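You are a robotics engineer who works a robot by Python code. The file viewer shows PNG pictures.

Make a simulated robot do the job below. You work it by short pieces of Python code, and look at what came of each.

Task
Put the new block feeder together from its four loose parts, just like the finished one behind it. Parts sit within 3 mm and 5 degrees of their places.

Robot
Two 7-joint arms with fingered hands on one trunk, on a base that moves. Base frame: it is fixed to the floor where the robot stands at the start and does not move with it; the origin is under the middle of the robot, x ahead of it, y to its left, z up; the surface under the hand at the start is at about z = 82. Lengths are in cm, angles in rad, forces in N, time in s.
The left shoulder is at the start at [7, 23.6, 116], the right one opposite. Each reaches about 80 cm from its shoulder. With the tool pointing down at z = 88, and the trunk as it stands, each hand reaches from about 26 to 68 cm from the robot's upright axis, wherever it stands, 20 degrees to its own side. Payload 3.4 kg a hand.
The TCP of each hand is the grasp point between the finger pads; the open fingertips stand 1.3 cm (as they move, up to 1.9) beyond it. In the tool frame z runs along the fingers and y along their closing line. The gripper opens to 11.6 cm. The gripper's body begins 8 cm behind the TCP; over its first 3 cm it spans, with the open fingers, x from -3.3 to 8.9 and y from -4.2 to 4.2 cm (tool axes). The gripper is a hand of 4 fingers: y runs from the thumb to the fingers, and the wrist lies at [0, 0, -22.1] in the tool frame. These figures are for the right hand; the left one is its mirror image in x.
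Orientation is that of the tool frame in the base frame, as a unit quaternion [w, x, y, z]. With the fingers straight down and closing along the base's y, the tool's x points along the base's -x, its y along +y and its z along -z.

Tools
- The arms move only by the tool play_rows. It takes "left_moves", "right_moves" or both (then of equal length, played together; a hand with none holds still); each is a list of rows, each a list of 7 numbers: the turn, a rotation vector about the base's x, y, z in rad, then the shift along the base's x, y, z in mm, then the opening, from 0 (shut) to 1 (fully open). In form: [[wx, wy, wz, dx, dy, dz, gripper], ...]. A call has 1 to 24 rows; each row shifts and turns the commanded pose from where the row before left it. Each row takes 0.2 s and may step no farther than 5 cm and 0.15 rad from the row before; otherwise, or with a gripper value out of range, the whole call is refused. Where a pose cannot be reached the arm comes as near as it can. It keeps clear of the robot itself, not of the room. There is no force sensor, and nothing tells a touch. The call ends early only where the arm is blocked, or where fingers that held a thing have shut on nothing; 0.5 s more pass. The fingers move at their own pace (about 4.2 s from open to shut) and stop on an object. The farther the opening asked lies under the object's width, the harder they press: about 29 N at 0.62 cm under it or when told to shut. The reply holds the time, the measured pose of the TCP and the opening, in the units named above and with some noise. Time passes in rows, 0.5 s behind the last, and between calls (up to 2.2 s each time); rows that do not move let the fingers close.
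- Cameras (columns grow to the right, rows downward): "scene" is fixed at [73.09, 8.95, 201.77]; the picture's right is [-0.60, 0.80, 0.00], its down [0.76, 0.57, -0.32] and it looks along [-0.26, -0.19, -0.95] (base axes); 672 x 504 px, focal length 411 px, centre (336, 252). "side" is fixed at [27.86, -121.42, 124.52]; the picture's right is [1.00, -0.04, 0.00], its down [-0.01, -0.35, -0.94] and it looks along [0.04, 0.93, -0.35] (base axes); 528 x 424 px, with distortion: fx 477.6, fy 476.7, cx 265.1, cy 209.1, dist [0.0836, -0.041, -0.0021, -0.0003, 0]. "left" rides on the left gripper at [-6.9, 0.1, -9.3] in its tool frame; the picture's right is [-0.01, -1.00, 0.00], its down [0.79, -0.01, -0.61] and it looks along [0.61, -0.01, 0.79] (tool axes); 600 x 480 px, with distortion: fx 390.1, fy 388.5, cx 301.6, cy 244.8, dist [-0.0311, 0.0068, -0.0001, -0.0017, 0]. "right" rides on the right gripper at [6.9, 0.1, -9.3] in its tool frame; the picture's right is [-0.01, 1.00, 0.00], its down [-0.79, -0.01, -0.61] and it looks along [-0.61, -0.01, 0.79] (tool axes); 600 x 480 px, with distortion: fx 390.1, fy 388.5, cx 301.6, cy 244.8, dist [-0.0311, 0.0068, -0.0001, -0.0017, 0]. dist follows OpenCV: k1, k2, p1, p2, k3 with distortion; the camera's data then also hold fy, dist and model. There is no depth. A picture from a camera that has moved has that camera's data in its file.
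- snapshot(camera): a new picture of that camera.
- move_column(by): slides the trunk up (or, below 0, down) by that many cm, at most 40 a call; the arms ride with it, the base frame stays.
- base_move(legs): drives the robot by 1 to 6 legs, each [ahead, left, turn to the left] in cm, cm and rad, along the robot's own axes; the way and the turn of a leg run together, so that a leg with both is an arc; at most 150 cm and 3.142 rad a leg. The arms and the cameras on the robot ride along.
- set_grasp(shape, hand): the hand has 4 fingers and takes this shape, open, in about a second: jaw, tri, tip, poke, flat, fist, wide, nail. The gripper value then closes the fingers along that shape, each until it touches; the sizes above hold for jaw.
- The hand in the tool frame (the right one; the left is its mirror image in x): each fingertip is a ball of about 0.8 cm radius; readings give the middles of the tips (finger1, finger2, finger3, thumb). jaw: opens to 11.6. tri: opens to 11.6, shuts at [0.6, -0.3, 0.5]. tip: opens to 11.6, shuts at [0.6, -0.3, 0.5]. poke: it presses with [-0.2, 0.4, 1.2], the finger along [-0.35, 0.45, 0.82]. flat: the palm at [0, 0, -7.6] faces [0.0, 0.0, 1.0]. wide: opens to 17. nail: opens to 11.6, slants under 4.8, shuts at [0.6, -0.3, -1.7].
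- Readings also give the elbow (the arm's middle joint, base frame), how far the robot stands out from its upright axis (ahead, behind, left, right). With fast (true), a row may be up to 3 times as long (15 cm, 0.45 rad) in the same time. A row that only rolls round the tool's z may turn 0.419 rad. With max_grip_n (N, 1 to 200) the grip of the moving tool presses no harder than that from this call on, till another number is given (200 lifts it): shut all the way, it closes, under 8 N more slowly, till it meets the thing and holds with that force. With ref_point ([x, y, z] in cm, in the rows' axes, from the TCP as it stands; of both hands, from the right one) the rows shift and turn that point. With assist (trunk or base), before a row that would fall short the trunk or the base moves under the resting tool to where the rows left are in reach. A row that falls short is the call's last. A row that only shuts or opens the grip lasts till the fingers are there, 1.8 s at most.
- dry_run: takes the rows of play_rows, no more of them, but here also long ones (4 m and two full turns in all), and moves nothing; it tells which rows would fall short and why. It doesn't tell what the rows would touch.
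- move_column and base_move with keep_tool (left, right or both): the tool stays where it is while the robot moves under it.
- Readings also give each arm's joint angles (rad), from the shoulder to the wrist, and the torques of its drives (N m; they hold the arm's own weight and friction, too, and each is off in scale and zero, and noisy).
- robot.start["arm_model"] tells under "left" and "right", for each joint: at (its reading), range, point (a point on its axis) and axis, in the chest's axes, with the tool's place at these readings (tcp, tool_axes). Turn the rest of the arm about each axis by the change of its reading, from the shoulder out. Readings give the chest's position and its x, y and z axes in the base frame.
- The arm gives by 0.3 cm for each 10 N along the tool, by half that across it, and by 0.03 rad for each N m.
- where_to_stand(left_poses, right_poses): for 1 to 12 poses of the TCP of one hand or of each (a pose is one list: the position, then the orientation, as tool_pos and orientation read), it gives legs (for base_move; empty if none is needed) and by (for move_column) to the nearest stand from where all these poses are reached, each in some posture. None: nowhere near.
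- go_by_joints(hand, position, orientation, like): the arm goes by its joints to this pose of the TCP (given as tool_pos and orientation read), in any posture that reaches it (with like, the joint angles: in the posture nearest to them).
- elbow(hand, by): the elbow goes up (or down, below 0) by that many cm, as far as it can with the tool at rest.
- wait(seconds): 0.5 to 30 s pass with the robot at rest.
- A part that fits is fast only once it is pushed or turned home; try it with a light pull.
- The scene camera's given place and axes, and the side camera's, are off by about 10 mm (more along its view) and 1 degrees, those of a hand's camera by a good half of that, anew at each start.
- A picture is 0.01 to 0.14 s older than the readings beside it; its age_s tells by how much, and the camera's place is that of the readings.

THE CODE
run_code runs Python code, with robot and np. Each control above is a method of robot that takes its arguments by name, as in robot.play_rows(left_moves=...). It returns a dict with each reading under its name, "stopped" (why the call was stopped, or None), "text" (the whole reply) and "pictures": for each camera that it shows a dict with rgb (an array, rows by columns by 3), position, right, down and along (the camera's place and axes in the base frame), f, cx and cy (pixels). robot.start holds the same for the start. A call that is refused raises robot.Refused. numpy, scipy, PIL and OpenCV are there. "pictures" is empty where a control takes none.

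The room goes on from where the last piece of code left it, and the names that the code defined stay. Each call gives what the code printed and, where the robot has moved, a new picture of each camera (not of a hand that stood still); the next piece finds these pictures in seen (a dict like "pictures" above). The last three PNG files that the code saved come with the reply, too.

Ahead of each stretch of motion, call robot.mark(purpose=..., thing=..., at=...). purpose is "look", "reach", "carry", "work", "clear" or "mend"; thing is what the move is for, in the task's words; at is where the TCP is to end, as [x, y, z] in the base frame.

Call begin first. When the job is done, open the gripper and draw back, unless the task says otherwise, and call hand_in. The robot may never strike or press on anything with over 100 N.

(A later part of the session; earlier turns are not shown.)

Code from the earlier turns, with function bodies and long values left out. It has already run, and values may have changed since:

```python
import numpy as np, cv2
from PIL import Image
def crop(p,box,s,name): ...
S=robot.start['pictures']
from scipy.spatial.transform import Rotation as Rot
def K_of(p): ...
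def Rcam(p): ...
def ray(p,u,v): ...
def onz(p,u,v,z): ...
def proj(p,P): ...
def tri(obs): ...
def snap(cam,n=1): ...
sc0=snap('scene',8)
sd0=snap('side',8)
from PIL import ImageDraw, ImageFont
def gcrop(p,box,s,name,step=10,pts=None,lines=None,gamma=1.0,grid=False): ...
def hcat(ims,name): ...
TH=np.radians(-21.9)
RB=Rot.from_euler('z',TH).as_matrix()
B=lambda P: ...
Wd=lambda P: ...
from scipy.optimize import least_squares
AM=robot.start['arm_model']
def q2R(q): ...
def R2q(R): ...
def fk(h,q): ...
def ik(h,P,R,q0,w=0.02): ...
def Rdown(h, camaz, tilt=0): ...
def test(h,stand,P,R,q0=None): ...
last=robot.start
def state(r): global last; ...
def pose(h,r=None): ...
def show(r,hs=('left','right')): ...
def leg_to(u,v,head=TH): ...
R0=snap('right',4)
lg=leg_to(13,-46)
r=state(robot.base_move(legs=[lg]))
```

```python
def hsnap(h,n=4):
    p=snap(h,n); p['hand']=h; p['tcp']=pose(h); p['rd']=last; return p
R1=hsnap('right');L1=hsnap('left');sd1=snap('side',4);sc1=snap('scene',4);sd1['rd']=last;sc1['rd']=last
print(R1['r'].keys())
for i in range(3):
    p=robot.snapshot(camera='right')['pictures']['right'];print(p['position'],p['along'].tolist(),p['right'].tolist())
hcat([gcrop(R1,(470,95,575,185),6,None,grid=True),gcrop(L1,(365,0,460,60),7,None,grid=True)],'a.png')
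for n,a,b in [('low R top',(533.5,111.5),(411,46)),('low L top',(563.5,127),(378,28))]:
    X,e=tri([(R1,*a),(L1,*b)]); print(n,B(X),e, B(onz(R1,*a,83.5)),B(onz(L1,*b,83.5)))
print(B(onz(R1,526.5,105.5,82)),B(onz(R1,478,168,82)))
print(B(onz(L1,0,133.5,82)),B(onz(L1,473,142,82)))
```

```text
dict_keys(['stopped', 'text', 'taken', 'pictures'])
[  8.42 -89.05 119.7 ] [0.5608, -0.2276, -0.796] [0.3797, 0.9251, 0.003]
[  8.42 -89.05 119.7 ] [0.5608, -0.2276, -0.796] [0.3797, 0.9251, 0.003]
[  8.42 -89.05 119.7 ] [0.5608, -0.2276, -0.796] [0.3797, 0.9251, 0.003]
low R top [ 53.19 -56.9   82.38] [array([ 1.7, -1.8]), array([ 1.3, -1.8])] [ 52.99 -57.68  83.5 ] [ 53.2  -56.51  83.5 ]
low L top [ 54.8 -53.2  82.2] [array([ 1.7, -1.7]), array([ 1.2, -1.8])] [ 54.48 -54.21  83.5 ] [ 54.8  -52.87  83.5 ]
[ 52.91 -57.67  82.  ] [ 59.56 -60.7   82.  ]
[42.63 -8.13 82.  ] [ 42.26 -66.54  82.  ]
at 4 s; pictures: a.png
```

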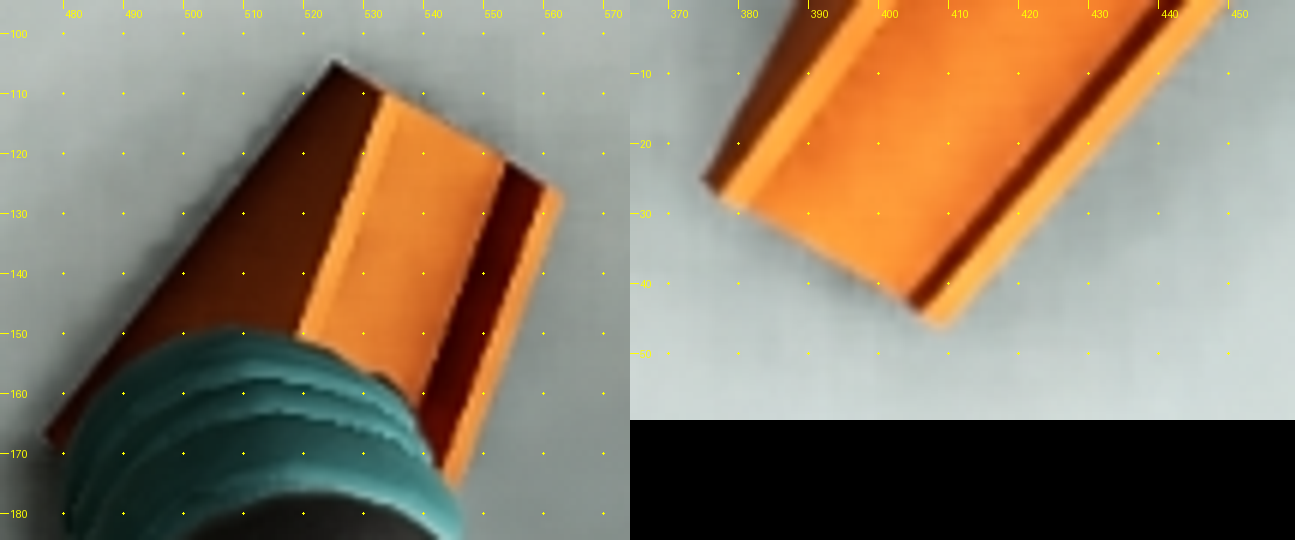

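```python
grip={'left':1.0,'right':1.0}
def prof(n,ramp=3):
    v=np.array([min(1,(i+1)/(ramp+.0),(n-i)/(ramp+.0)) for i in range(n)]); return np.r_[0,np.cumsum(v)]/v.sum()
def path_rows(h,P,R=None,g=None,n=None,via=None,start=None,vmax=3.0,wmax=0.135,rv=None,ramp=3):
    p0,R0_=start or pose(h); P=np.array(P,float); R=R0_ if R is None else R
    rv=Rot.from_matrix(R@R0_.T).as_rotvec() if rv is None else np.array(rv)
    C=np.array([p0]+[np.array(v,float) for v in (via or [])]+[P])
    from math import comb
    tt=np.linspace(0,1,200);k=len(C)-1
    cur=sum(comb(k,i)*np.outer(tt**i*(1-tt)**(k-i),C[i]) for i in range(k+1))
    s=np.r_[0,np.cumsum(np.linalg.norm(np.diff(cur,axis=0),axis=1))];Ln=max(s[-1],1e-9)
    if n is None:
        n=1
        while np.diff(prof(n,ramp)).max()*Ln>vmax or np.diff(prof(n,ramp)).max()*np.linalg.norm(rv)>wmax: n+=1
    f=prof(n,ramp); pts=np.array([np.interp(f*Ln,s,cur[:,j]) for j in range(3)]).T
    g0=grip[h];g=g0 if g is None else g
    return [[*map(float,Wd(rv)*(f[i+1]-f[i])),*map(float,Wd(pts[i+1]-pts[i])*10),float(g0+(g-g0)*(i+1)/n)] for i in range(n)]
def play(L=None,R=None,dry=False,**kw):
    a={}
    if L is not None:a['left_moves']=L
    if R is not None:a['right_moves']=R
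    if dry:
        r=robot.dry_run(**a);print(r['text']);return r
    r=state(robot.play_rows(**a,**kw))
    if L is not None:grip['left']=L[-1][6]
    if R is not None:grip['right']=R[-1][6]
    show(r,[h for h in('left','right') if h+'_moves' in a])
    if r['stopped']: print(r['text'][:600])
    return r
Lr=path_rows('left',[71.8,-35,97],Rdown('left',-75.8),0.55,n=24)
Rr=path_rows('right',[58.2,-57.3,97],Rdown('right',-24.5),0.7,n=24)
play(Lr,Rr,dry=True)
robot.mark(purpose='reach',thing='pusher (left hand) and chute (right hand)',at=Wd([71.8,-35,97]).tolist())
r=state(robot.set_grasp(shape='tip',hand='left'));show(r,['left'])
```

```text
every row is in reach
left fingertips at the last pose, as now bent (base frame): [[59.8, -61.9, 96.4], [60.3, -58.2, 96.3], [47.2, -56.4, 96.4], [46.7, -60.1, 96.4]]
right fingertips at the last pose, as now bent (base frame): [[29.0, -80.5, 96.5], [26.4, -77.8, 96.5], [35.9, -68.7, 96.6], [38.6, -71.5, 96.6]]
t 4.5 stopped None base [ 12.76 -46.2 ] -0.378 chest z 116.08
left [ 54.02 -45.02 118.68] x [-1.0, -0.004, 0.004] z [-0.004, 0.001, -1.0] w 11.63 q [1.951, 0.227, -1.243, 1.424, -1.23, 2.012, -0.234] 
   tips [[-1.93, 6.57, 0.49], [1.94, 6.62, 0.51], [1.88, -6.64, 0.48], [-1.97, -6.52, 0.51]] tq [11.35, 1.23, 5.05, -0.76, 0.07, -0.1, 0.06]
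at 4 s; pictures: scene, side
```

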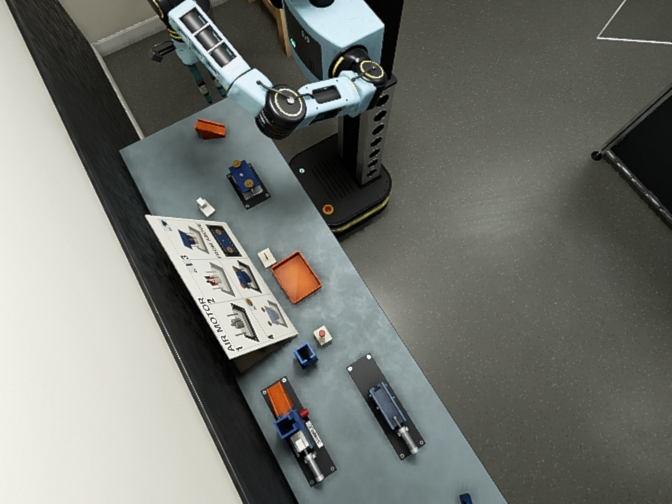

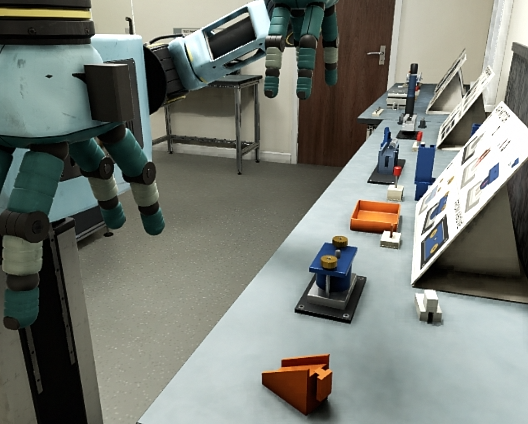

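```python
Lr=path_rows('left',[71.8,-35,97],Rdown('left',-75.8),0.55,n=24)
Rr=path_rows('right',[58.2,-57.3,97],Rdown('right',-24.5),0.7,n=24)
r=play(Lr,Rr)
R2=hsnap('right');L2=hsnap('left');sd2=snap('side',4);sc2=snap('scene',4);sd2['rd']=last;sc2['rd']=last
```

```text
t 10.5 stopped None base [ 12.76 -46.2 ] -0.378 chest z 116.05
left [ 71.82 -34.85  96.87] x [-0.248, 0.969, -0.003] z [-0.002, -0.004, -1.0] w 6.31 q [1.665, 0.307, -1.635, 1.025, -1.473, 1.585, -2.18] 
   tips [[-1.87, 4.0, 0.48], [1.9, 4.02, 0.49], [1.85, -3.97, 0.49], [-1.83, -3.96, 0.48]] tq [15.09, 0.87, 4.84, 0.41, 0.16, -0.06, 0.09]
right [ 58.07 -57.18  97.04] x [0.911, -0.412, 0.003] z [0.002, -0.002, -1.0] w 8.07 q [1.548, 0.642, -1.447, 1.826, -1.566, 1.681, 0.04] 
   tips [[1.88, 4.93, 0.49], [-1.85, 4.82, 0.53], [-1.88, -4.9, 0.53], [1.94, -4.91, 0.47]] tq [11.53, 0.7, 6.26, 0.02, -0.03, 0.0, 0.13]
at 11 s; pictures: scene, right, left, side
```

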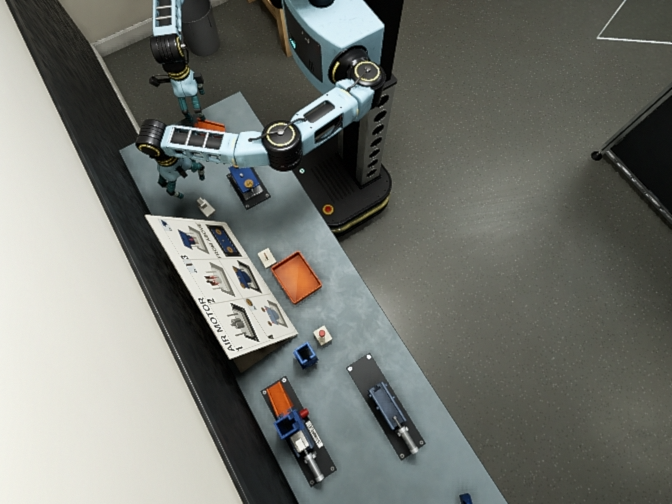

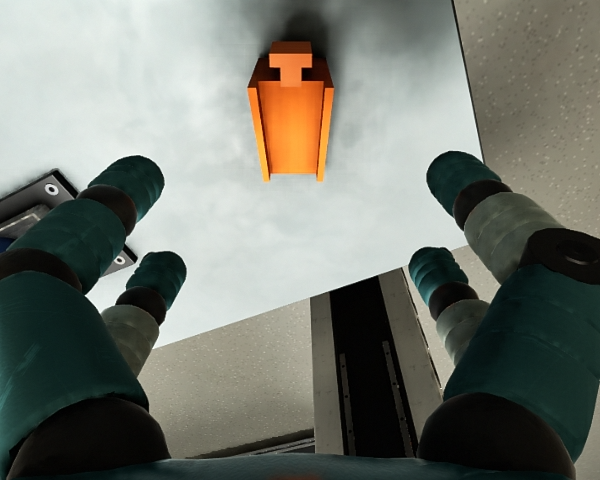

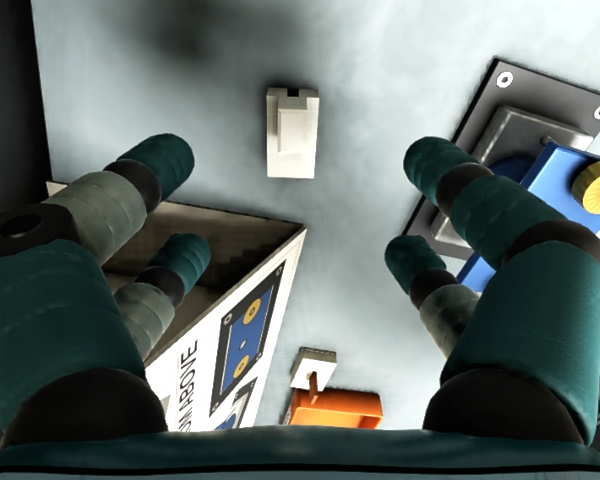

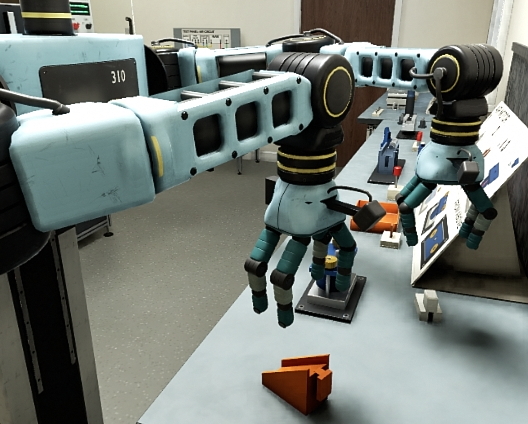

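```python
def tips_world(p):
    h=p['hand'];rd=p['rd'];return np.array(rd[h+'_tool_pos'])+np.array(rd[h+'_fingertips'])@q2R(rd[h+'_orientation']).T
def circ(c,r): t=np.linspace(0,2*np.pi,40);return np.c_[c[0]+r*np.cos(t),c[1]+r*np.sin(t)]
def sphere_outline(p,C,rad=0.8):
    o=np.array(p['position']);d=C-o;D=np.linalg.norm(d);d/=D;a=np.cross(d,[0.3,0.5,0.1]);a/=np.linalg.norm(a);b=np.cross(d,a)
    t=np.linspace(0,2*np.pi,40);rr=rad*D/np.sqrt(D*D-rad*rad)
    return proj(p,C+rr*(np.outer(np.cos(t),a)+np.outer(np.sin(t),b)))
gcrop(R2,(0,0,600,330),2.5,'a.png',step=50,lines=[sphere_outline(R2,c) for c in tips_world(R2)],gamma=0.7)
gcrop(L2,(0,0,600,330),2.5,'b.png',step=50,lines=[sphere_outline(L2,c) for c in tips_world(L2)],gamma=0.7)
hcat([gcrop(R2,(240,35,340,190),7,None,grid=True),gcrop(L2,(255,78,330,188),10,None,grid=True,gamma=1.5)],'c.png')
```

```text
at 11 s; pictures: a.png, b.png, c.png
```

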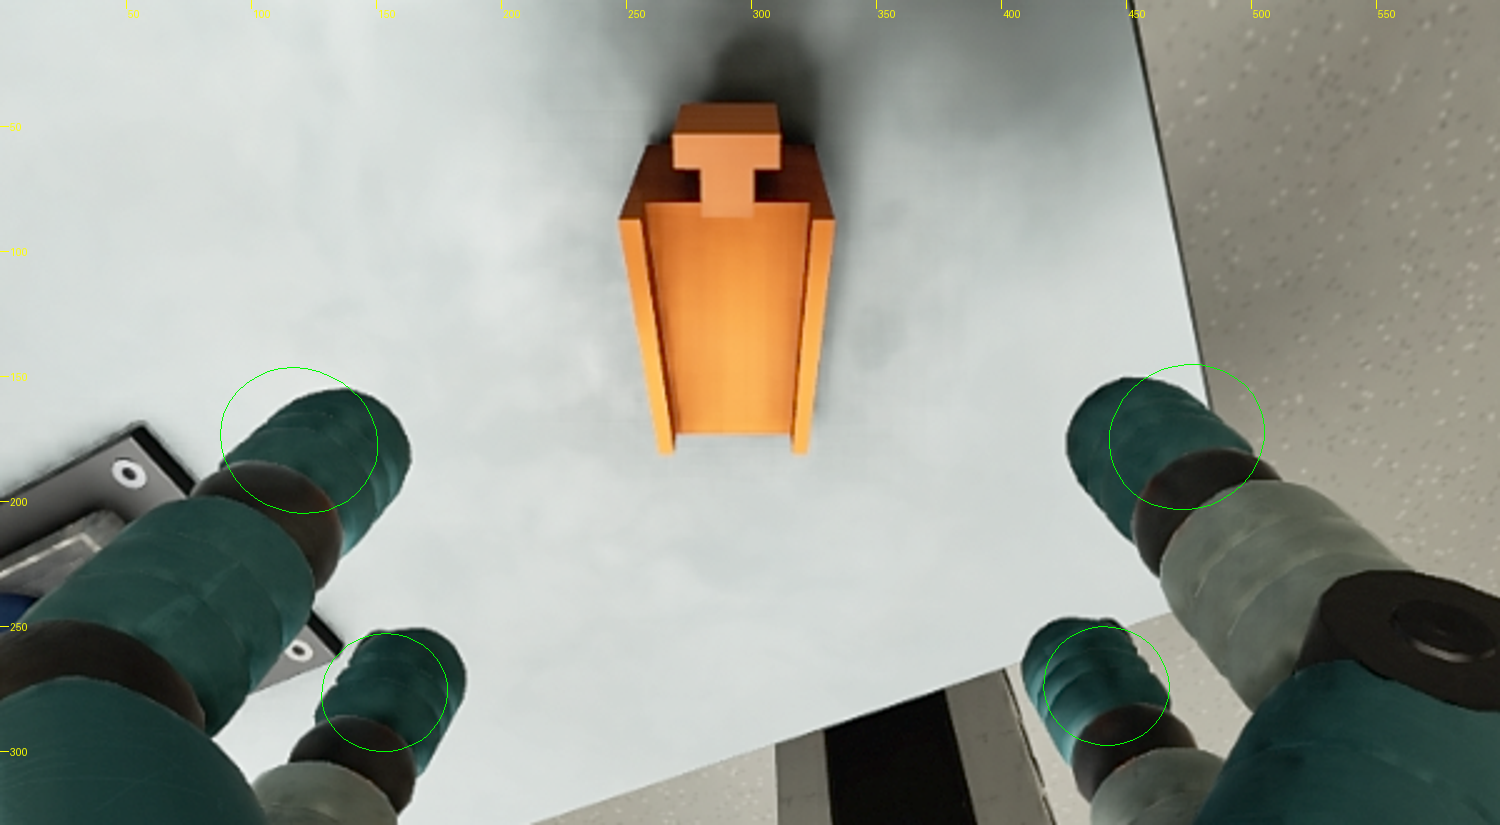

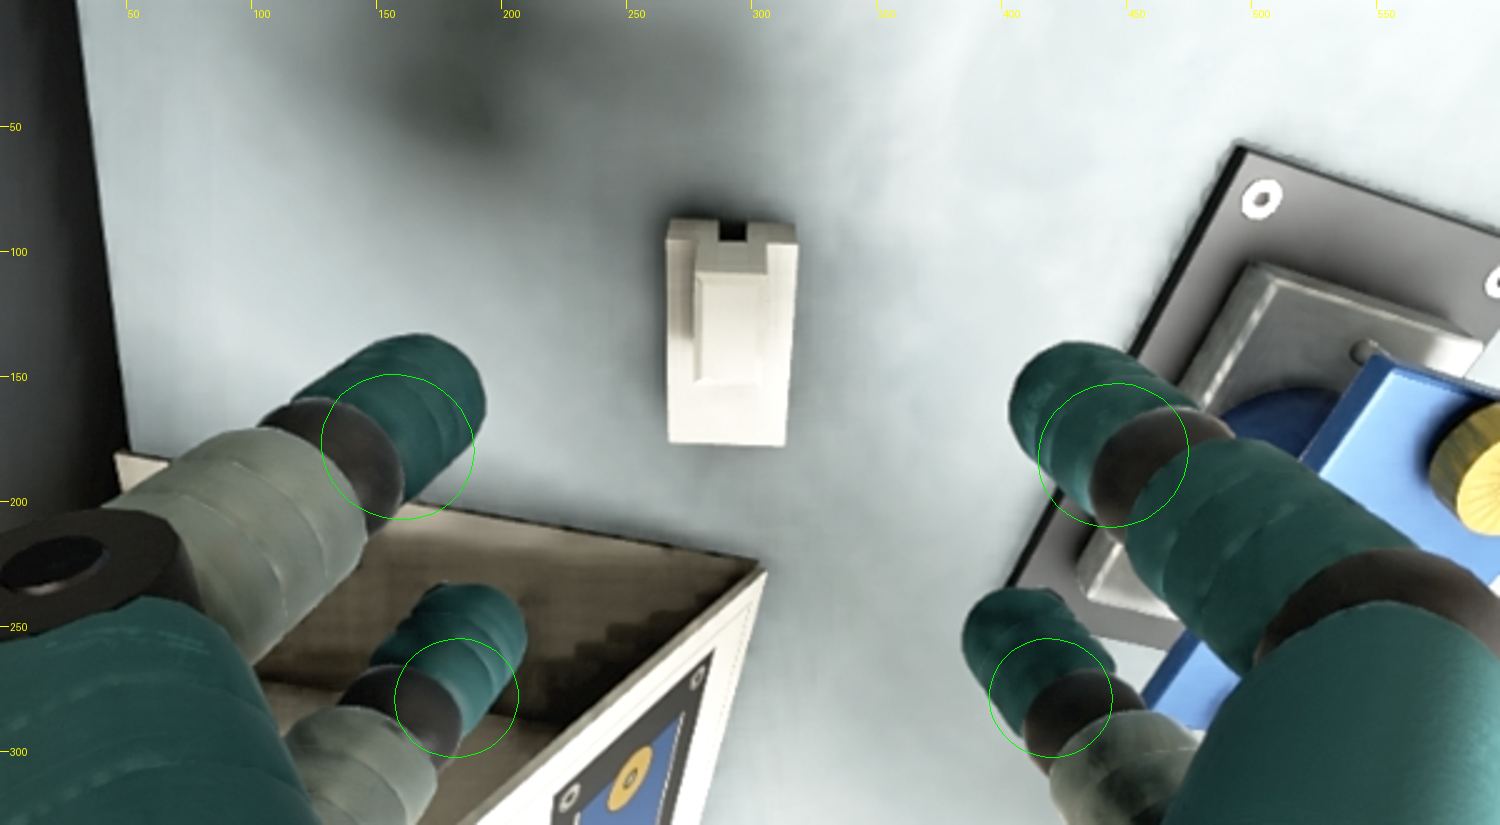

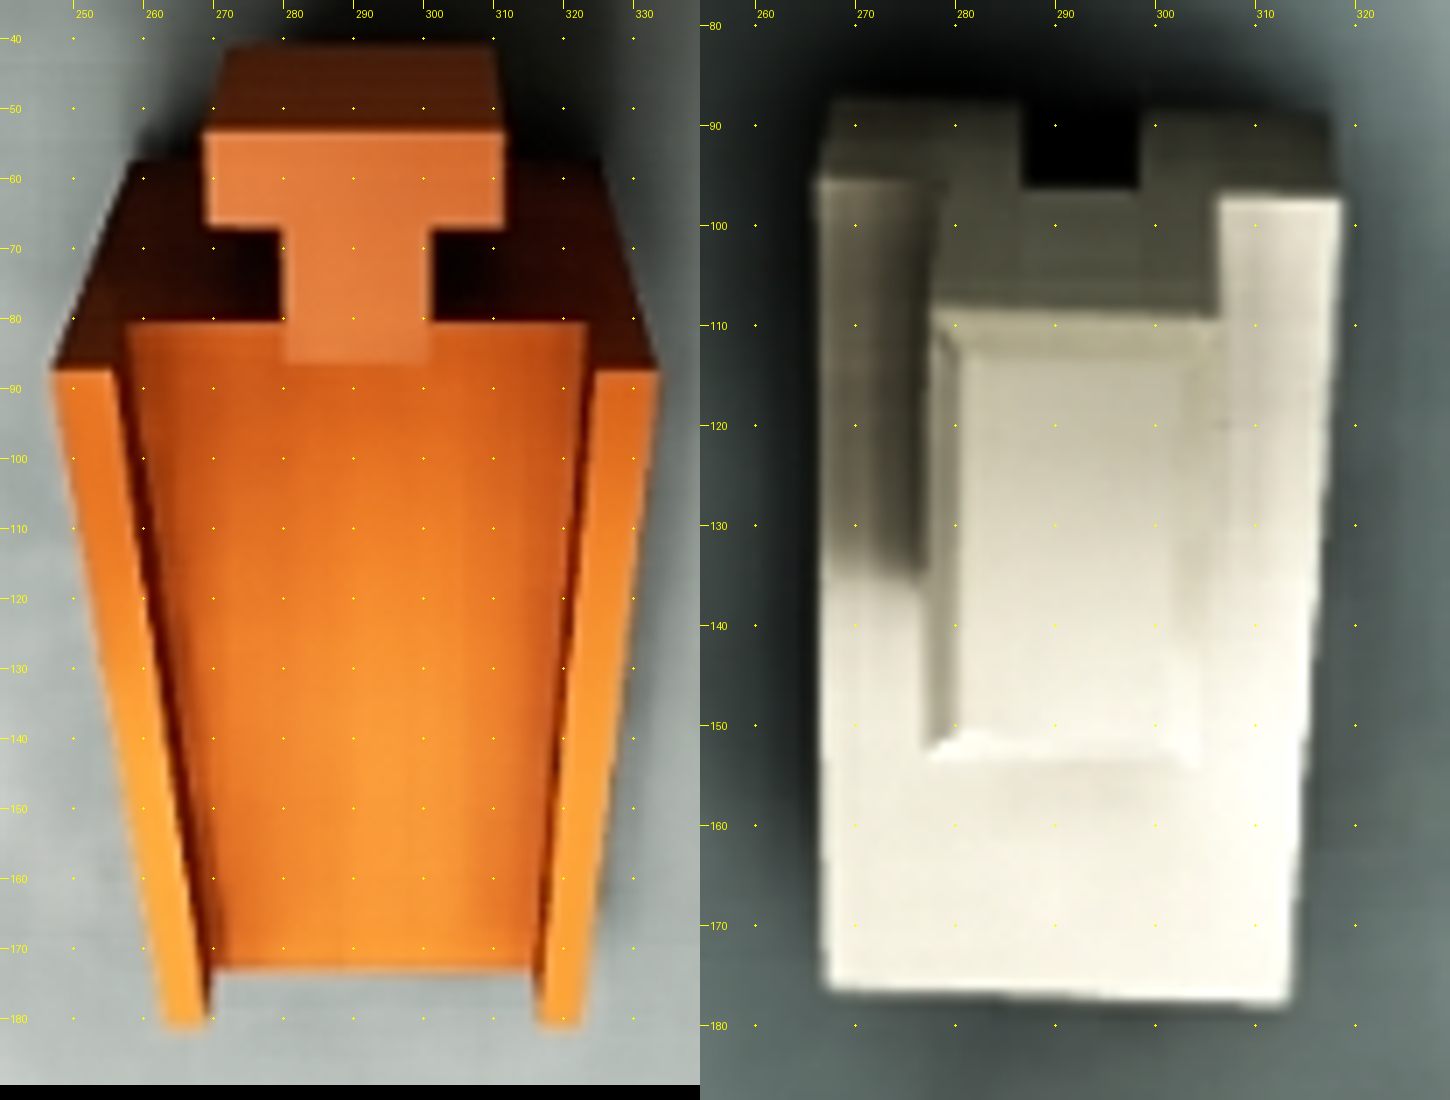

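```python
def tiles(items,name,half=12,s=12,cols=5,gamma=1.0,pts=None):
    ims=[]
    for i,(p,u,v) in enumerate(items):
        ui,vi=int(round(u)),int(round(v))
        im=gcrop(p,(ui-half,vi-half,ui+half,vi+half),s,None,step=5,grid=True,pts=[(u,v)],gamma=gamma); ImageDraw.Draw(im).text((2*half*s-25,2*half*s-15),'#%d'%i,fill=(0,255,255)); ims.append(im)
    w=2*half*s+4;o=Image.new('RGB',(w*cols,w*((len(ims)+cols-1)//cols)))
    for i,im in enumerate(ims):o.paste(im,(w*(i%cols),w*(i//cols)))
    o.save(name)
tiles([(R0,44,57),(R0,182,107),(R0,169,170),(R0,18,137),(R0,124,167),(L1,242,41),(L1,107,12),(L1,201,13),(L2,504,79),(R2,51,189),(R2,119,260),(L1,473,142),(R1,379,334),(sc0,240,92),(sc0,120,151),(sd0,301,306),(sd0,346,315),(sd0,360,278),(sc0,267,195),(sc0,247,206)],'a.png')
hcat([gcrop(R0,(285,175,495,300),4,None,grid=True),gcrop(L2,(280,340,390,430),6,None,grid=True)],'b.png')
hcat([gcrop(sd0,(345,155,410,255),10,None,grid=True),gcrop(sc0,(252,240,327,310),10,None,grid=True)],'c.png')
```

```text
at 11 s; pictures: a.png, b.png, c.png
```

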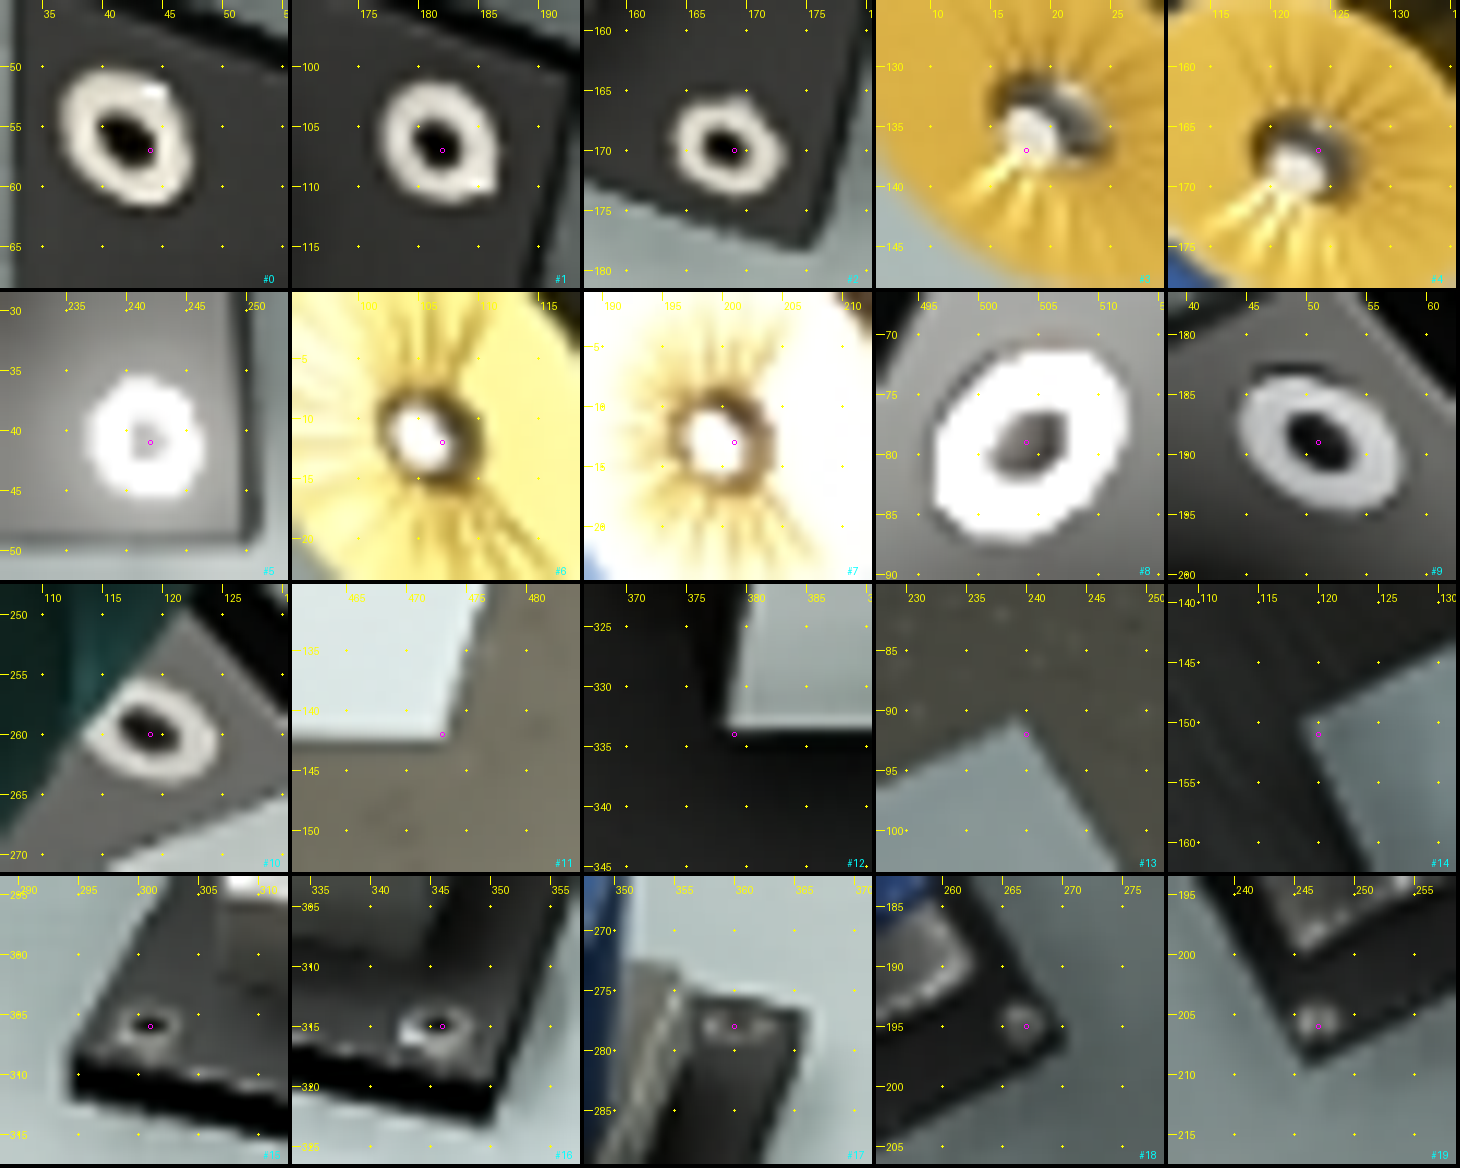

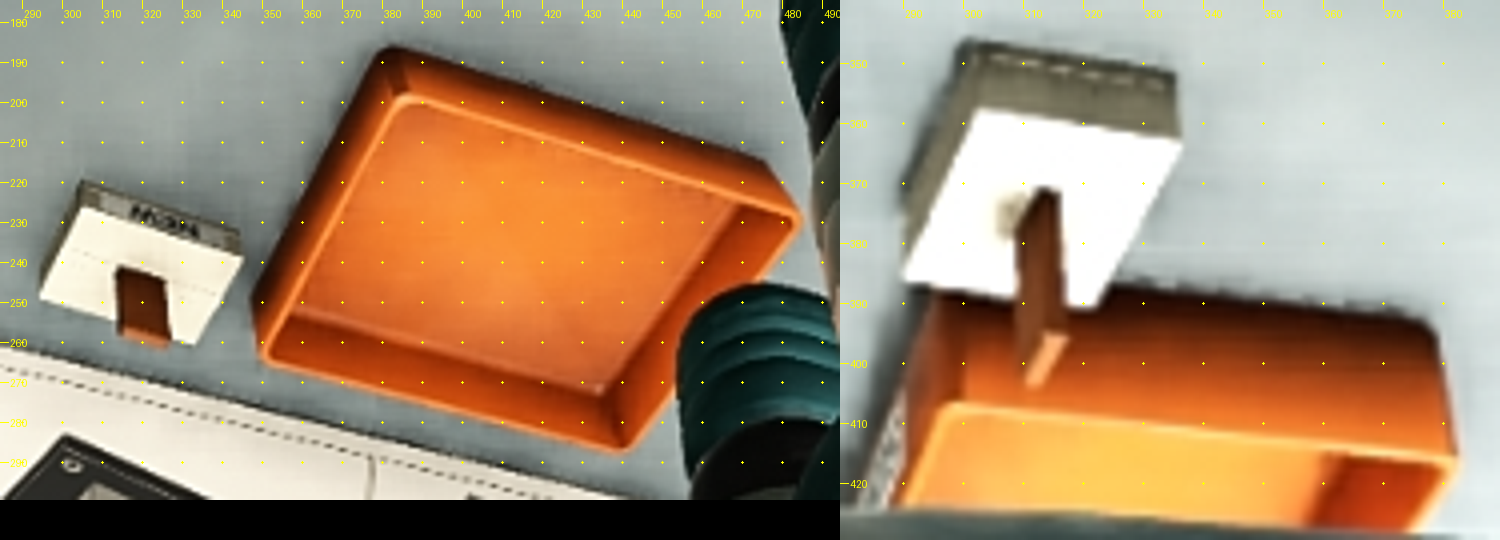

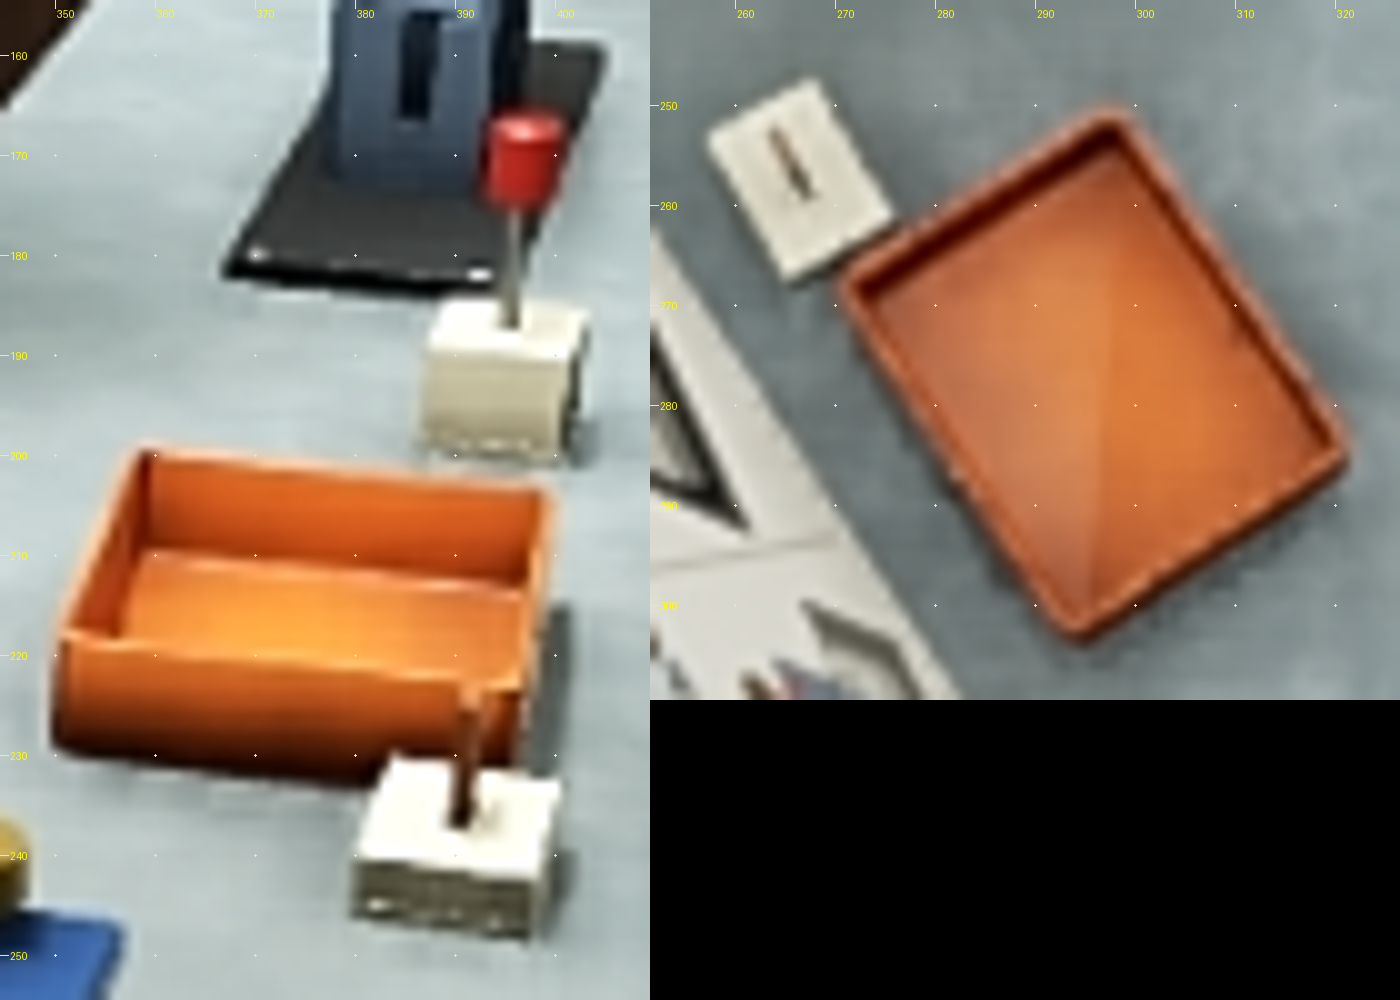

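```python
PAR={};PRI={};VIEW={};OBS=[]
def par(n,v,s=10.):
    if n not in PAR: PAR[n]=np.array(v,float)
    PRI[n]=(np.array(v,float),np.array(s,float)*np.ones_like(np.array(v,float)))
for c in('left','right'):par('c_'+c,np.zeros(6),[.4,.4,.5,.008,.008,.008])
for c in('scene','side'):par('c_'+c,np.zeros(6),[1,1,2,.02,.02,.02])
def view(n,p,cam,sp=0.05,sr=0.002):
    p['cam']=cam;p['o']=B(p['position']);p['R']=RB.T@Rcam(p);p['name']=n;VIEW[n]=p
    if cam in('left','right'):par('v_'+n,np.zeros(6),[sp]*3+[sr]*3)
def rod(w): return cv2.Rodrigues(np.array(w,float))[0]
def campose(n,P=None):
    P=P or PAR;p=VIEW[n];c=P['c_'+p['cam']]
    o=p['o']+p['R']@c[:3];R=p['R']@rod(c[3:])
    if 'v_'+n in P:
        d=P['v_'+n];Rd=rod(d[3:]);t=p['tcp'][0];o=t+d[:3]+Rd@(o-t);R=Rd@R
    return o,R
def tcppose(n,P=None):
    P=P or PAR;d=P['v_'+n];t,R=VIEW[n]['tcp'];return t+d[:3],rod(d[3:])@R
def cproj(p,c):
    x=c[:,0]/c[:,2];y=c[:,1]/c[:,2];k=p.get('dist',np.zeros(5));r2=x*x+y*y;f=1+k[0]*r2+k[1]*r2*r2
    return np.c_[p['f']*(x*f+2*k[2]*x*y+k[3]*(r2+2*x*x))+p['cx'],p.get('fy',p['f'])*(y*f+k[2]*(r2+2*y*y)+2*k[3]*x*y)+p['cy']]
def pj(n,X,P=None):
    o,R=campose(n,P);return cproj(VIEW[n],(np.atleast_2d(X)-o)@R)
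def cray(n,u,v):
    o,R=campose(n);K,d=K_of(VIEW[n]);q=cv2.undistortPoints(np.array([[[u,v]]],float),K,d)[0,0];r=R@np.r_[q,1];return o,r/np.linalg.norm(r)
def con(n,u,v,val,ax=2):
    o,r=cray(n,u,v);return o+r*(val-o[ax])/r[ax]
def ctri(obs):
    A=np.zeros((3,3));b=np.zeros(3)
    for n,u,v in obs:
        o,r=cray(n,u,v);M=np.eye(3)-np.outer(r,r);A+=M;b+=M@o
    X=np.linalg.solve(A,b);return X,[np.round(pj(n,X)[0]-[u,v],1).tolist() for n,u,v in obs]
def ob(n,f,u,v,s=0.5,tag=''): OBS.append((n,f,np.array([u,v],float),s,tag))
class Trk(dict):
    def __getitem__(s,k): s.used.add(k); return dict.__getitem__(s,k)
def solve(verbose=1.5,free=None,obs=None):
    obs=OBS if obs is None else obs
    T=Trk(PAR);dep=[]
    for n,f,uv,s,t in obs:
        T.used=set();f(T)
        if n: campose(n,T)
        dep.append(set(T.used))
    names=[k for k in PAR if any(k in d for d in dep) and (free is None or k in free)]
    sl={};i=0
    for k in names: sl[k]=slice(i,i+PAR[k].size);i+=PAR[k].size
    def one(o,P,cp):
        n,f,uv,s,t=o
        if not n: return np.r_[f(P)/s,0]
        if n not in cp: cp[n]=campose(n,P)
        oo,R=cp[n];X=np.atleast_2d(f(P));q=cproj(VIEW[n],(X-oo)@R)
        if len(q)==2:
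            d=q[1]-q[0];d/=np.linalg.norm(d);e=uv-q[0];return np.r_[(d[0]*e[1]-d[1]*e[0])/s,0]
        return (q[0]-uv)/s
    m=np.concatenate([PRI[k][0].ravel() for k in names]);sg=np.concatenate([PRI[k][1].ravel() for k in names])
    for it in range(12):
        cp={};r=np.array([one(o,PAR,cp) for o in obs]);J=np.zeros((len(obs),2,i))
        for k in names:
            idx=[j for j,d in enumerate(dep) if k in d]
            for a in range(PAR[k].size):
                P=dict(PAR);v=PAR[k].copy().reshape(-1);v[a]+=1e-5;P[k]=v.reshape(PAR[k].shape);c2={} if k[:2] in('c_','v_') else cp
                for j in idx:J[j,:,sl[k].start+a]=(one(obs[j],P,c2)-r[j])/1e-5
        nr=np.linalg.norm(r,axis=1);w=np.sqrt(np.minimum(1,2.0/np.maximum(nr,1e-9))) if it>2 else np.ones(len(r))
        Jw=(J*w[:,None,None]).reshape(-1,i);rw=(r*w[:,None]).ravel();x=np.concatenate([PAR[k].ravel() for k in names])
        H=Jw.T@Jw+np.diag(1/sg**2);dx=-np.linalg.solve(H,Jw.T@rw+(x-m)/sg**2)
        for k in names:PAR[k]=(x+dx)[sl[k]].reshape(PAR[k].shape)
        if it>3 and abs(dx).max()<2e-4:break
    sd=np.sqrt(np.diag(np.linalg.inv(H)));global SD;SD={k:sd[sl[k]] for k in names}
    print('rms',np.sqrt((nr**2).mean()),'n',len(obs))
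    for j,(o,e) in enumerate(zip(obs,r)):
        if np.linalg.norm(e*o[3])>verbose:print('  res',j,o[0],o[4],o[2],e*o[3])
def pp(*ks):
    for k in ks:print(k,np.round(PAR[k],3).tolist(),'+-',np.round(SD.get(k,0),3).tolist())
def Rz(a): c,s=np.cos(a),np.sin(a);return np.array([[c,-s,0],[s,c,0],[0,0,1.]])
for n,p,c in[('R0',R0,'right'),('R1',R1,'right'),('L1',L1,'left'),('R2',R2,'right'),('L2',L2,'left'),('sd',sd0,'side'),('sc',sc0,'scene')]:
    if n=='R0':p['tcp']=pose('right',robot.start);p['rd']=robot.start;p['hand']='right'
    view(n,p,c)
par('zt',82,1)
def fp(n,X,obs,s=0.5,table=False):
    par('p_'+n,X,20);f=(lambda P:np.r_[P['p_'+n][:2],P['zt']]) if table else (lambda P:P['p_'+n])
    for v,a,b in obs:ob(v,f,a,b,s,n)
par('am',[55,-32,0,3,5.5,82.7],[5,5,.5,3,3,3])
am=lambda a,b:(lambda P:np.r_[P['am'][:2],P['am'][5]]+Rz(P['am'][2])@[a*P['am'][3],b*P['am'][4],0])
for v,a,b,x,y in[('R0',-1,-1,42.0,56.2),('R0',-1,1,181.6,106.6),('R0',1,1,168.2,169.8),('L1',-1,-1,241.6,40.7),('L2',1,-1,504.3,79.2),('R2',1,-1,51.1,189),('R2',-1,-1,118.9,259.9),('sd',-1,-1,301,305.9),('sd',1,-1,345.4,315),('sd',1,1,360.4,277.7),('sc',-1,1,266.7,194.6),('sc',1,1,246.8,205.6)]:ob(v,am(a,b),x,y,.3,'screw')
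par('vh',[63,-9,0,1.7,2.3,84],[5,5,.5,3,3,3])
vh=lambda a,b:(lambda P:np.r_[P['vh'][:2],P['vh'][5]]+Rz(P['vh'][2])@[a*P['vh'][3],b*P['vh'][4],0])
for v,a,b,x,y in[('R0',-1,-1,305,225.8),('R0',-1,1,345.3,238.8),('R0',1,1,333,260.8),('R0',1,-1,294.2,248.7),('L2',1,-1,302,357.3),('L2',-1,-1,336.7,362.8),('L2',-1,1,322.3,391),('L2',1,1,289.5,386),('sd',-1,-1,379.7,240.2),('sd',1,-1,398.3,242.2),('sd',1,1,400.6,232.3),('sd',-1,1,383.5,230.3),('sc',-1,-1,268,247),('sc',1,-1,256.8,253),('sc',1,1,265,268),('sc',-1,1,276.2,261.3)]:ob(v,vh(a,b),x,y,.6,'vh')
fp('tc1',[42,-66,82],[('L1',473.3,142.6),('sc',239.2,90.5)],.6,True);fp('tc2',[88,-66,82],[('R1',378.2,333.6),('sc',118.4,149.7)],.6,True)
# chute: L,W,Hhigh,Hlow,keytop,keybot,wneck,lneck,whead,lhead
par('ch',[7.3,2,6.3,1.5,5.3,2.5,.5,.6,1,1.2],1);par('ch0',[60.4,-58.3,-.43],[3,3,.3])
def chl(k,s):
    def f(P):
        L,W,Hh,Hl,Hk,Hb,wn,ln,wh,lh=P['ch']
        return np.array(dict(hb=(0,s*W,0),ht=(0,s*W,Hh),lb=(-L,s*W,0),lt=(-L,s*W,Hl),kt=(lh,s*wh,Hk),kb=(lh,s*wh,Hb),ki=(ln,s*wh,Hk),kn=(ln,s*wn,Hk),k0=(0,s*wn,Hk))[k])
    return f
def ontab(pn,lf): return lambda P:np.r_[P[pn][:2],P['zt']]+Rz(P[pn][2])@lf(P)
for v,k,s,x,y in[('R2','ht',1,246.8,87.4),('R2','ht',-1,333.6,87.4),('R2','hb',1,258.3,57.3),('R2','hb',-1,325.2,57.2),('R2','lt',1,262.8,181.5),('R2','lt',-1,322.7,181.4),('R2','kt',1,268.5,53.2),('R2','kt',-1,311.7,53.3),('R2','kb',1,272,41),('R2','kb',-1,310,41),('R2','ki',1,269.1,67.1),('R2','ki',-1,311.6,67.2),('R2','kn',1,279.8,67.2),('R2','kn',-1,301.1,67.2),('R2','k0',1,280.1,80.5),('R2','k0',-1,301.2,80.5),
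  ('R1','lb',-1,525.2,104.2),('R1','lt',-1,533.5,109.8),('R1','lt',1,563.7,126.7),('R1','hb',-1,476.8,167),('L1','lt',-1,409.5,47),('L1','lt',1,377.2,27.8),('L1','lb',1,374.7,25),
  ('sd','ht',-1,306.7,369),('sd','ht',1,329.3,353.3),('sd','lt',-1,261.3,372.5),('sd','lb',-1,261.4,383.7),('sd','hb',-1,305.8,415.7),('sd','kt',-1,321.2,379.3),('sd','kt',1,331.6,371.2),('sd','kb',-1,320.2,401.5),('sd','kb',1,330.4,392.3),('sc','ht',-1,196.5,117),('sc','hb',1,203,139)]:
    ob(v,ontab('ch0',chl(k,s)),x,y,.5 if v!='sc' else 1,'ch'+k)
# pusher: L,W,H,tabL,tabW,tabH,slotW,slotH
par('pu',[5.5,1.5,1.5,2.6,.8,3.5,.35,1.5],1);par('pu0',[72.4,-35,-1.32],[3,3,.3])
def pul(k,s):
    def f(P):
        L,W,H,tl,tw,th,sw,sh=P['pu']
        return np.array(dict(rb=(0,s*W,0),rt=(0,s*W,H),fb=(-L,s*W,0),ft=(-L,s*W,H),tr=(0,s*tw,th),tf=(-tl,s*tw,th),t0=(0,s*tw,H),sb=(0,s*sw,0),st=(0,s*sw,sh))[k])
    return f
for v,k,s,x,y in[('L2','rb',1,267.6,87.2),('L2','rb',-1,317.4,88.8),('L2','rt',1,266.1,95.3),('L2','rt',-1,318.7,97.4),('L2','ft',1,267.1,176.5),('L2','ft',-1,313.4,177.9),('L2','tr',1,277.5,108.2),('L2','tr',-1,306.6,109.4),('L2','tf',1,277.1,153),('L2','tf',-1,304.6,154),('L2','t0',-1,306.3,97.1),('L2','st',1,286.6,96.2),('L2','st',-1,298.4,96.6),
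  ('R0','fb',-1,125.3,223.3),('R0','ft',-1,121.3,231.7),('R0','ft',1,123.7,251.5),('R0','fb',1,128.4,243.5),
  ('sd','rb',-1,419,320.5),('sd','rb',1,440.6,321.8),('sd','rt',-1,420,311.4),('sd','rt',1,441.6,312.5),('sd','tr',-1,426.5,298.6),('sd','tr',1,437.7,299.2),('sd','tf',-1,423.5,289),('sd','tf',1,434.7,289.5),('sd','ft',-1,414.7,292.7),('sc','ft',-1,214.9,209.6),('sc','ft',1,206.9,216.8),('sc','tr',-1,200.2,196.3),('sc','tr',1,195.6,200)]:
    ob(v,ontab('pu0',pul(k,s)),x,y,.5 if v=='L2' else .7,'pu'+k)
solve(1.0);pp('c_left','c_right','c_side','c_scene','zt','ch','ch0','pu','pu0','am','v_R0','v_R1','v_R2','v_L1','v_L2')
```

```text
rms 0.5709566732017618 n 96
c_left [0.13, -0.001, -0.348, -0.009, 0.0, 0.001] +- [0.14, 0.199, 0.244, 0.003, 0.003, 0.003]
c_right [0.1, -0.328, -0.464, 0.0, 0.006, 0.009] +- [0.103, 0.194, 0.24, 0.003, 0.003, 0.002]
c_side [-0.861, 0.461, -0.184, -0.006, -0.013, 0.001] +- [0.186, 0.344, 0.251, 0.003, 0.002, 0.003]
c_scene [-0.162, -0.159, 0.379, -0.013, -0.002, 0.011] +- [0.682, 0.727, 0.76, 0.006, 0.006, 0.003]
zt 81.256 +- [0.302]
ch [7.466, 2.006, 6.569, 1.686, 5.34, 2.234, 0.511, 0.611, 1.009, 1.235] +- [0.038, 0.012, 0.068, 0.055, 0.068, 0.07, 0.012, 0.017, 0.011, 0.017]
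ch0 [60.331, -58.08, -0.442] +- [0.054, 0.062, 0.003]
pu [5.347, 1.55, 1.681, 2.614, 0.8, 3.941, 0.347, 1.712] +- [0.031, 0.013, 0.057, 0.033, 0.013, 0.067, 0.021, 0.087]
pu0 [72.183, -34.898, -1.353] +- [0.078, 0.074, 0.005]
am [56.518, -32.597, -0.011, 3.599, 6.297, 82.046] +- [0.057, 0.058, 0.003, 0.014, 0.018, 0.299]
v_R0 [-0.003, 0.003, 0.016, -0.0, -0.001, 0.0] +- [0.049, 0.049, 0.047, 0.002, 0.002, 0.002]
v_R1 [0.009, 0.005, -0.001, 0.0, -0.0, -0.001] +- [0.049, 0.049, 0.049, 0.002, 0.002, 0.002]
v_R2 [0.016, 0.001, -0.013, -0.001, -0.0, 0.0] +- [0.049, 0.049, 0.045, 0.002, 0.002, 0.002]
v_L1 [-0.012, 0.009, 0.004, 0.001, 0.001, 0.0] +- [0.048, 0.048, 0.049, 0.002, 0.002, 0.002]
v_L2 [-0.008, -0.016, -0.001, -0.0, 0.001, -0.0] +- [0.048, 0.047, 0.049, 0.002, 0.002, 0.002]
at 11 s; pictures: none, as the robot has not moved
```

```python
def tipsB(rd,h):
    p,R=pose(h,rd);return p+np.array(rd[h+'_fingertips'])@R.T
def sph(n,C,rad=0.8):
    o,_=campose(n);d=C-o;D=np.linalg.norm(d);d/=D;a=np.cross(d,[0.3,0.5,0.1]);a/=np.linalg.norm(a);b=np.cross(d,a)
    t=np.linspace(0,2*np.pi,40);rr=rad*D/np.sqrt(D*D-rad*rad)
    return pj(n,C+rr*(np.outer(np.cos(t),a)+np.outer(np.sin(t),b)))
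def outl(col): return dict(R=[(sph('R2',c),col) for c in tipsB(R2['rd'],'right')],L=[(sph('L2',c),col) for c in tipsB(L2['rd'],'left')],S=[(sph('sd',c),col) for h in('left','right') for c in tipsB(L2['rd'],h)],S1=[(sph('sd',c),col) for h in('left','right') for c in tipsB(L1['rd'],h)])
A=outl((0,255,0))
par('zt',82,0.02);solve();pp('c_left','c_right','c_side')
Bq=outl((255,0,0))
i1=gcrop(R2,(80,130,520,310),3.3,None,step=20,lines=A['R']+Bq['R'],gamma=0.7);i2=gcrop(L2,(80,120,520,300),3.3,None,step=20,lines=A['L']+Bq['L'],gamma=0.7)
def vcat(ims,name):
    o=Image.new('RGB',(max(i.width for i in ims),sum(i.height for i in ims)));y=0
    for i in ims:o.paste(i,(0,y));y+=i.height
    o.save(name)
vcat([i1,i2],'a.png')
hcat([gcrop(sd2,(235,250,360,340),6,None,lines=A['S']+Bq['S'],gamma=.7),gcrop(sd2,(390,180,500,260),6,None,lines=A['S']+Bq['S'],gamma=.7)],'b.png')
gcrop(sd1,(0,160,180,340),6,'c.png',lines=A['S1']+Bq['S1'],gamma=.7)
```

```text
rms 0.572742661634885 n 96
c_left [0.157, 0.379, -0.905, -0.01, -0.0, 0.001] +- [0.139, 0.126, 0.091, 0.003, 0.003, 0.003]
c_right [0.107, 0.081, -1.012, -0.0, 0.005, 0.009] +- [0.103, 0.099, 0.089, 0.003, 0.003, 0.002]
c_side [-0.862, -0.142, -0.346, -0.005, -0.013, 0.001] +- [0.185, 0.241, 0.242, 0.003, 0.002, 0.003]
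at 11 s; pictures: a.png, b.png, c.png
```

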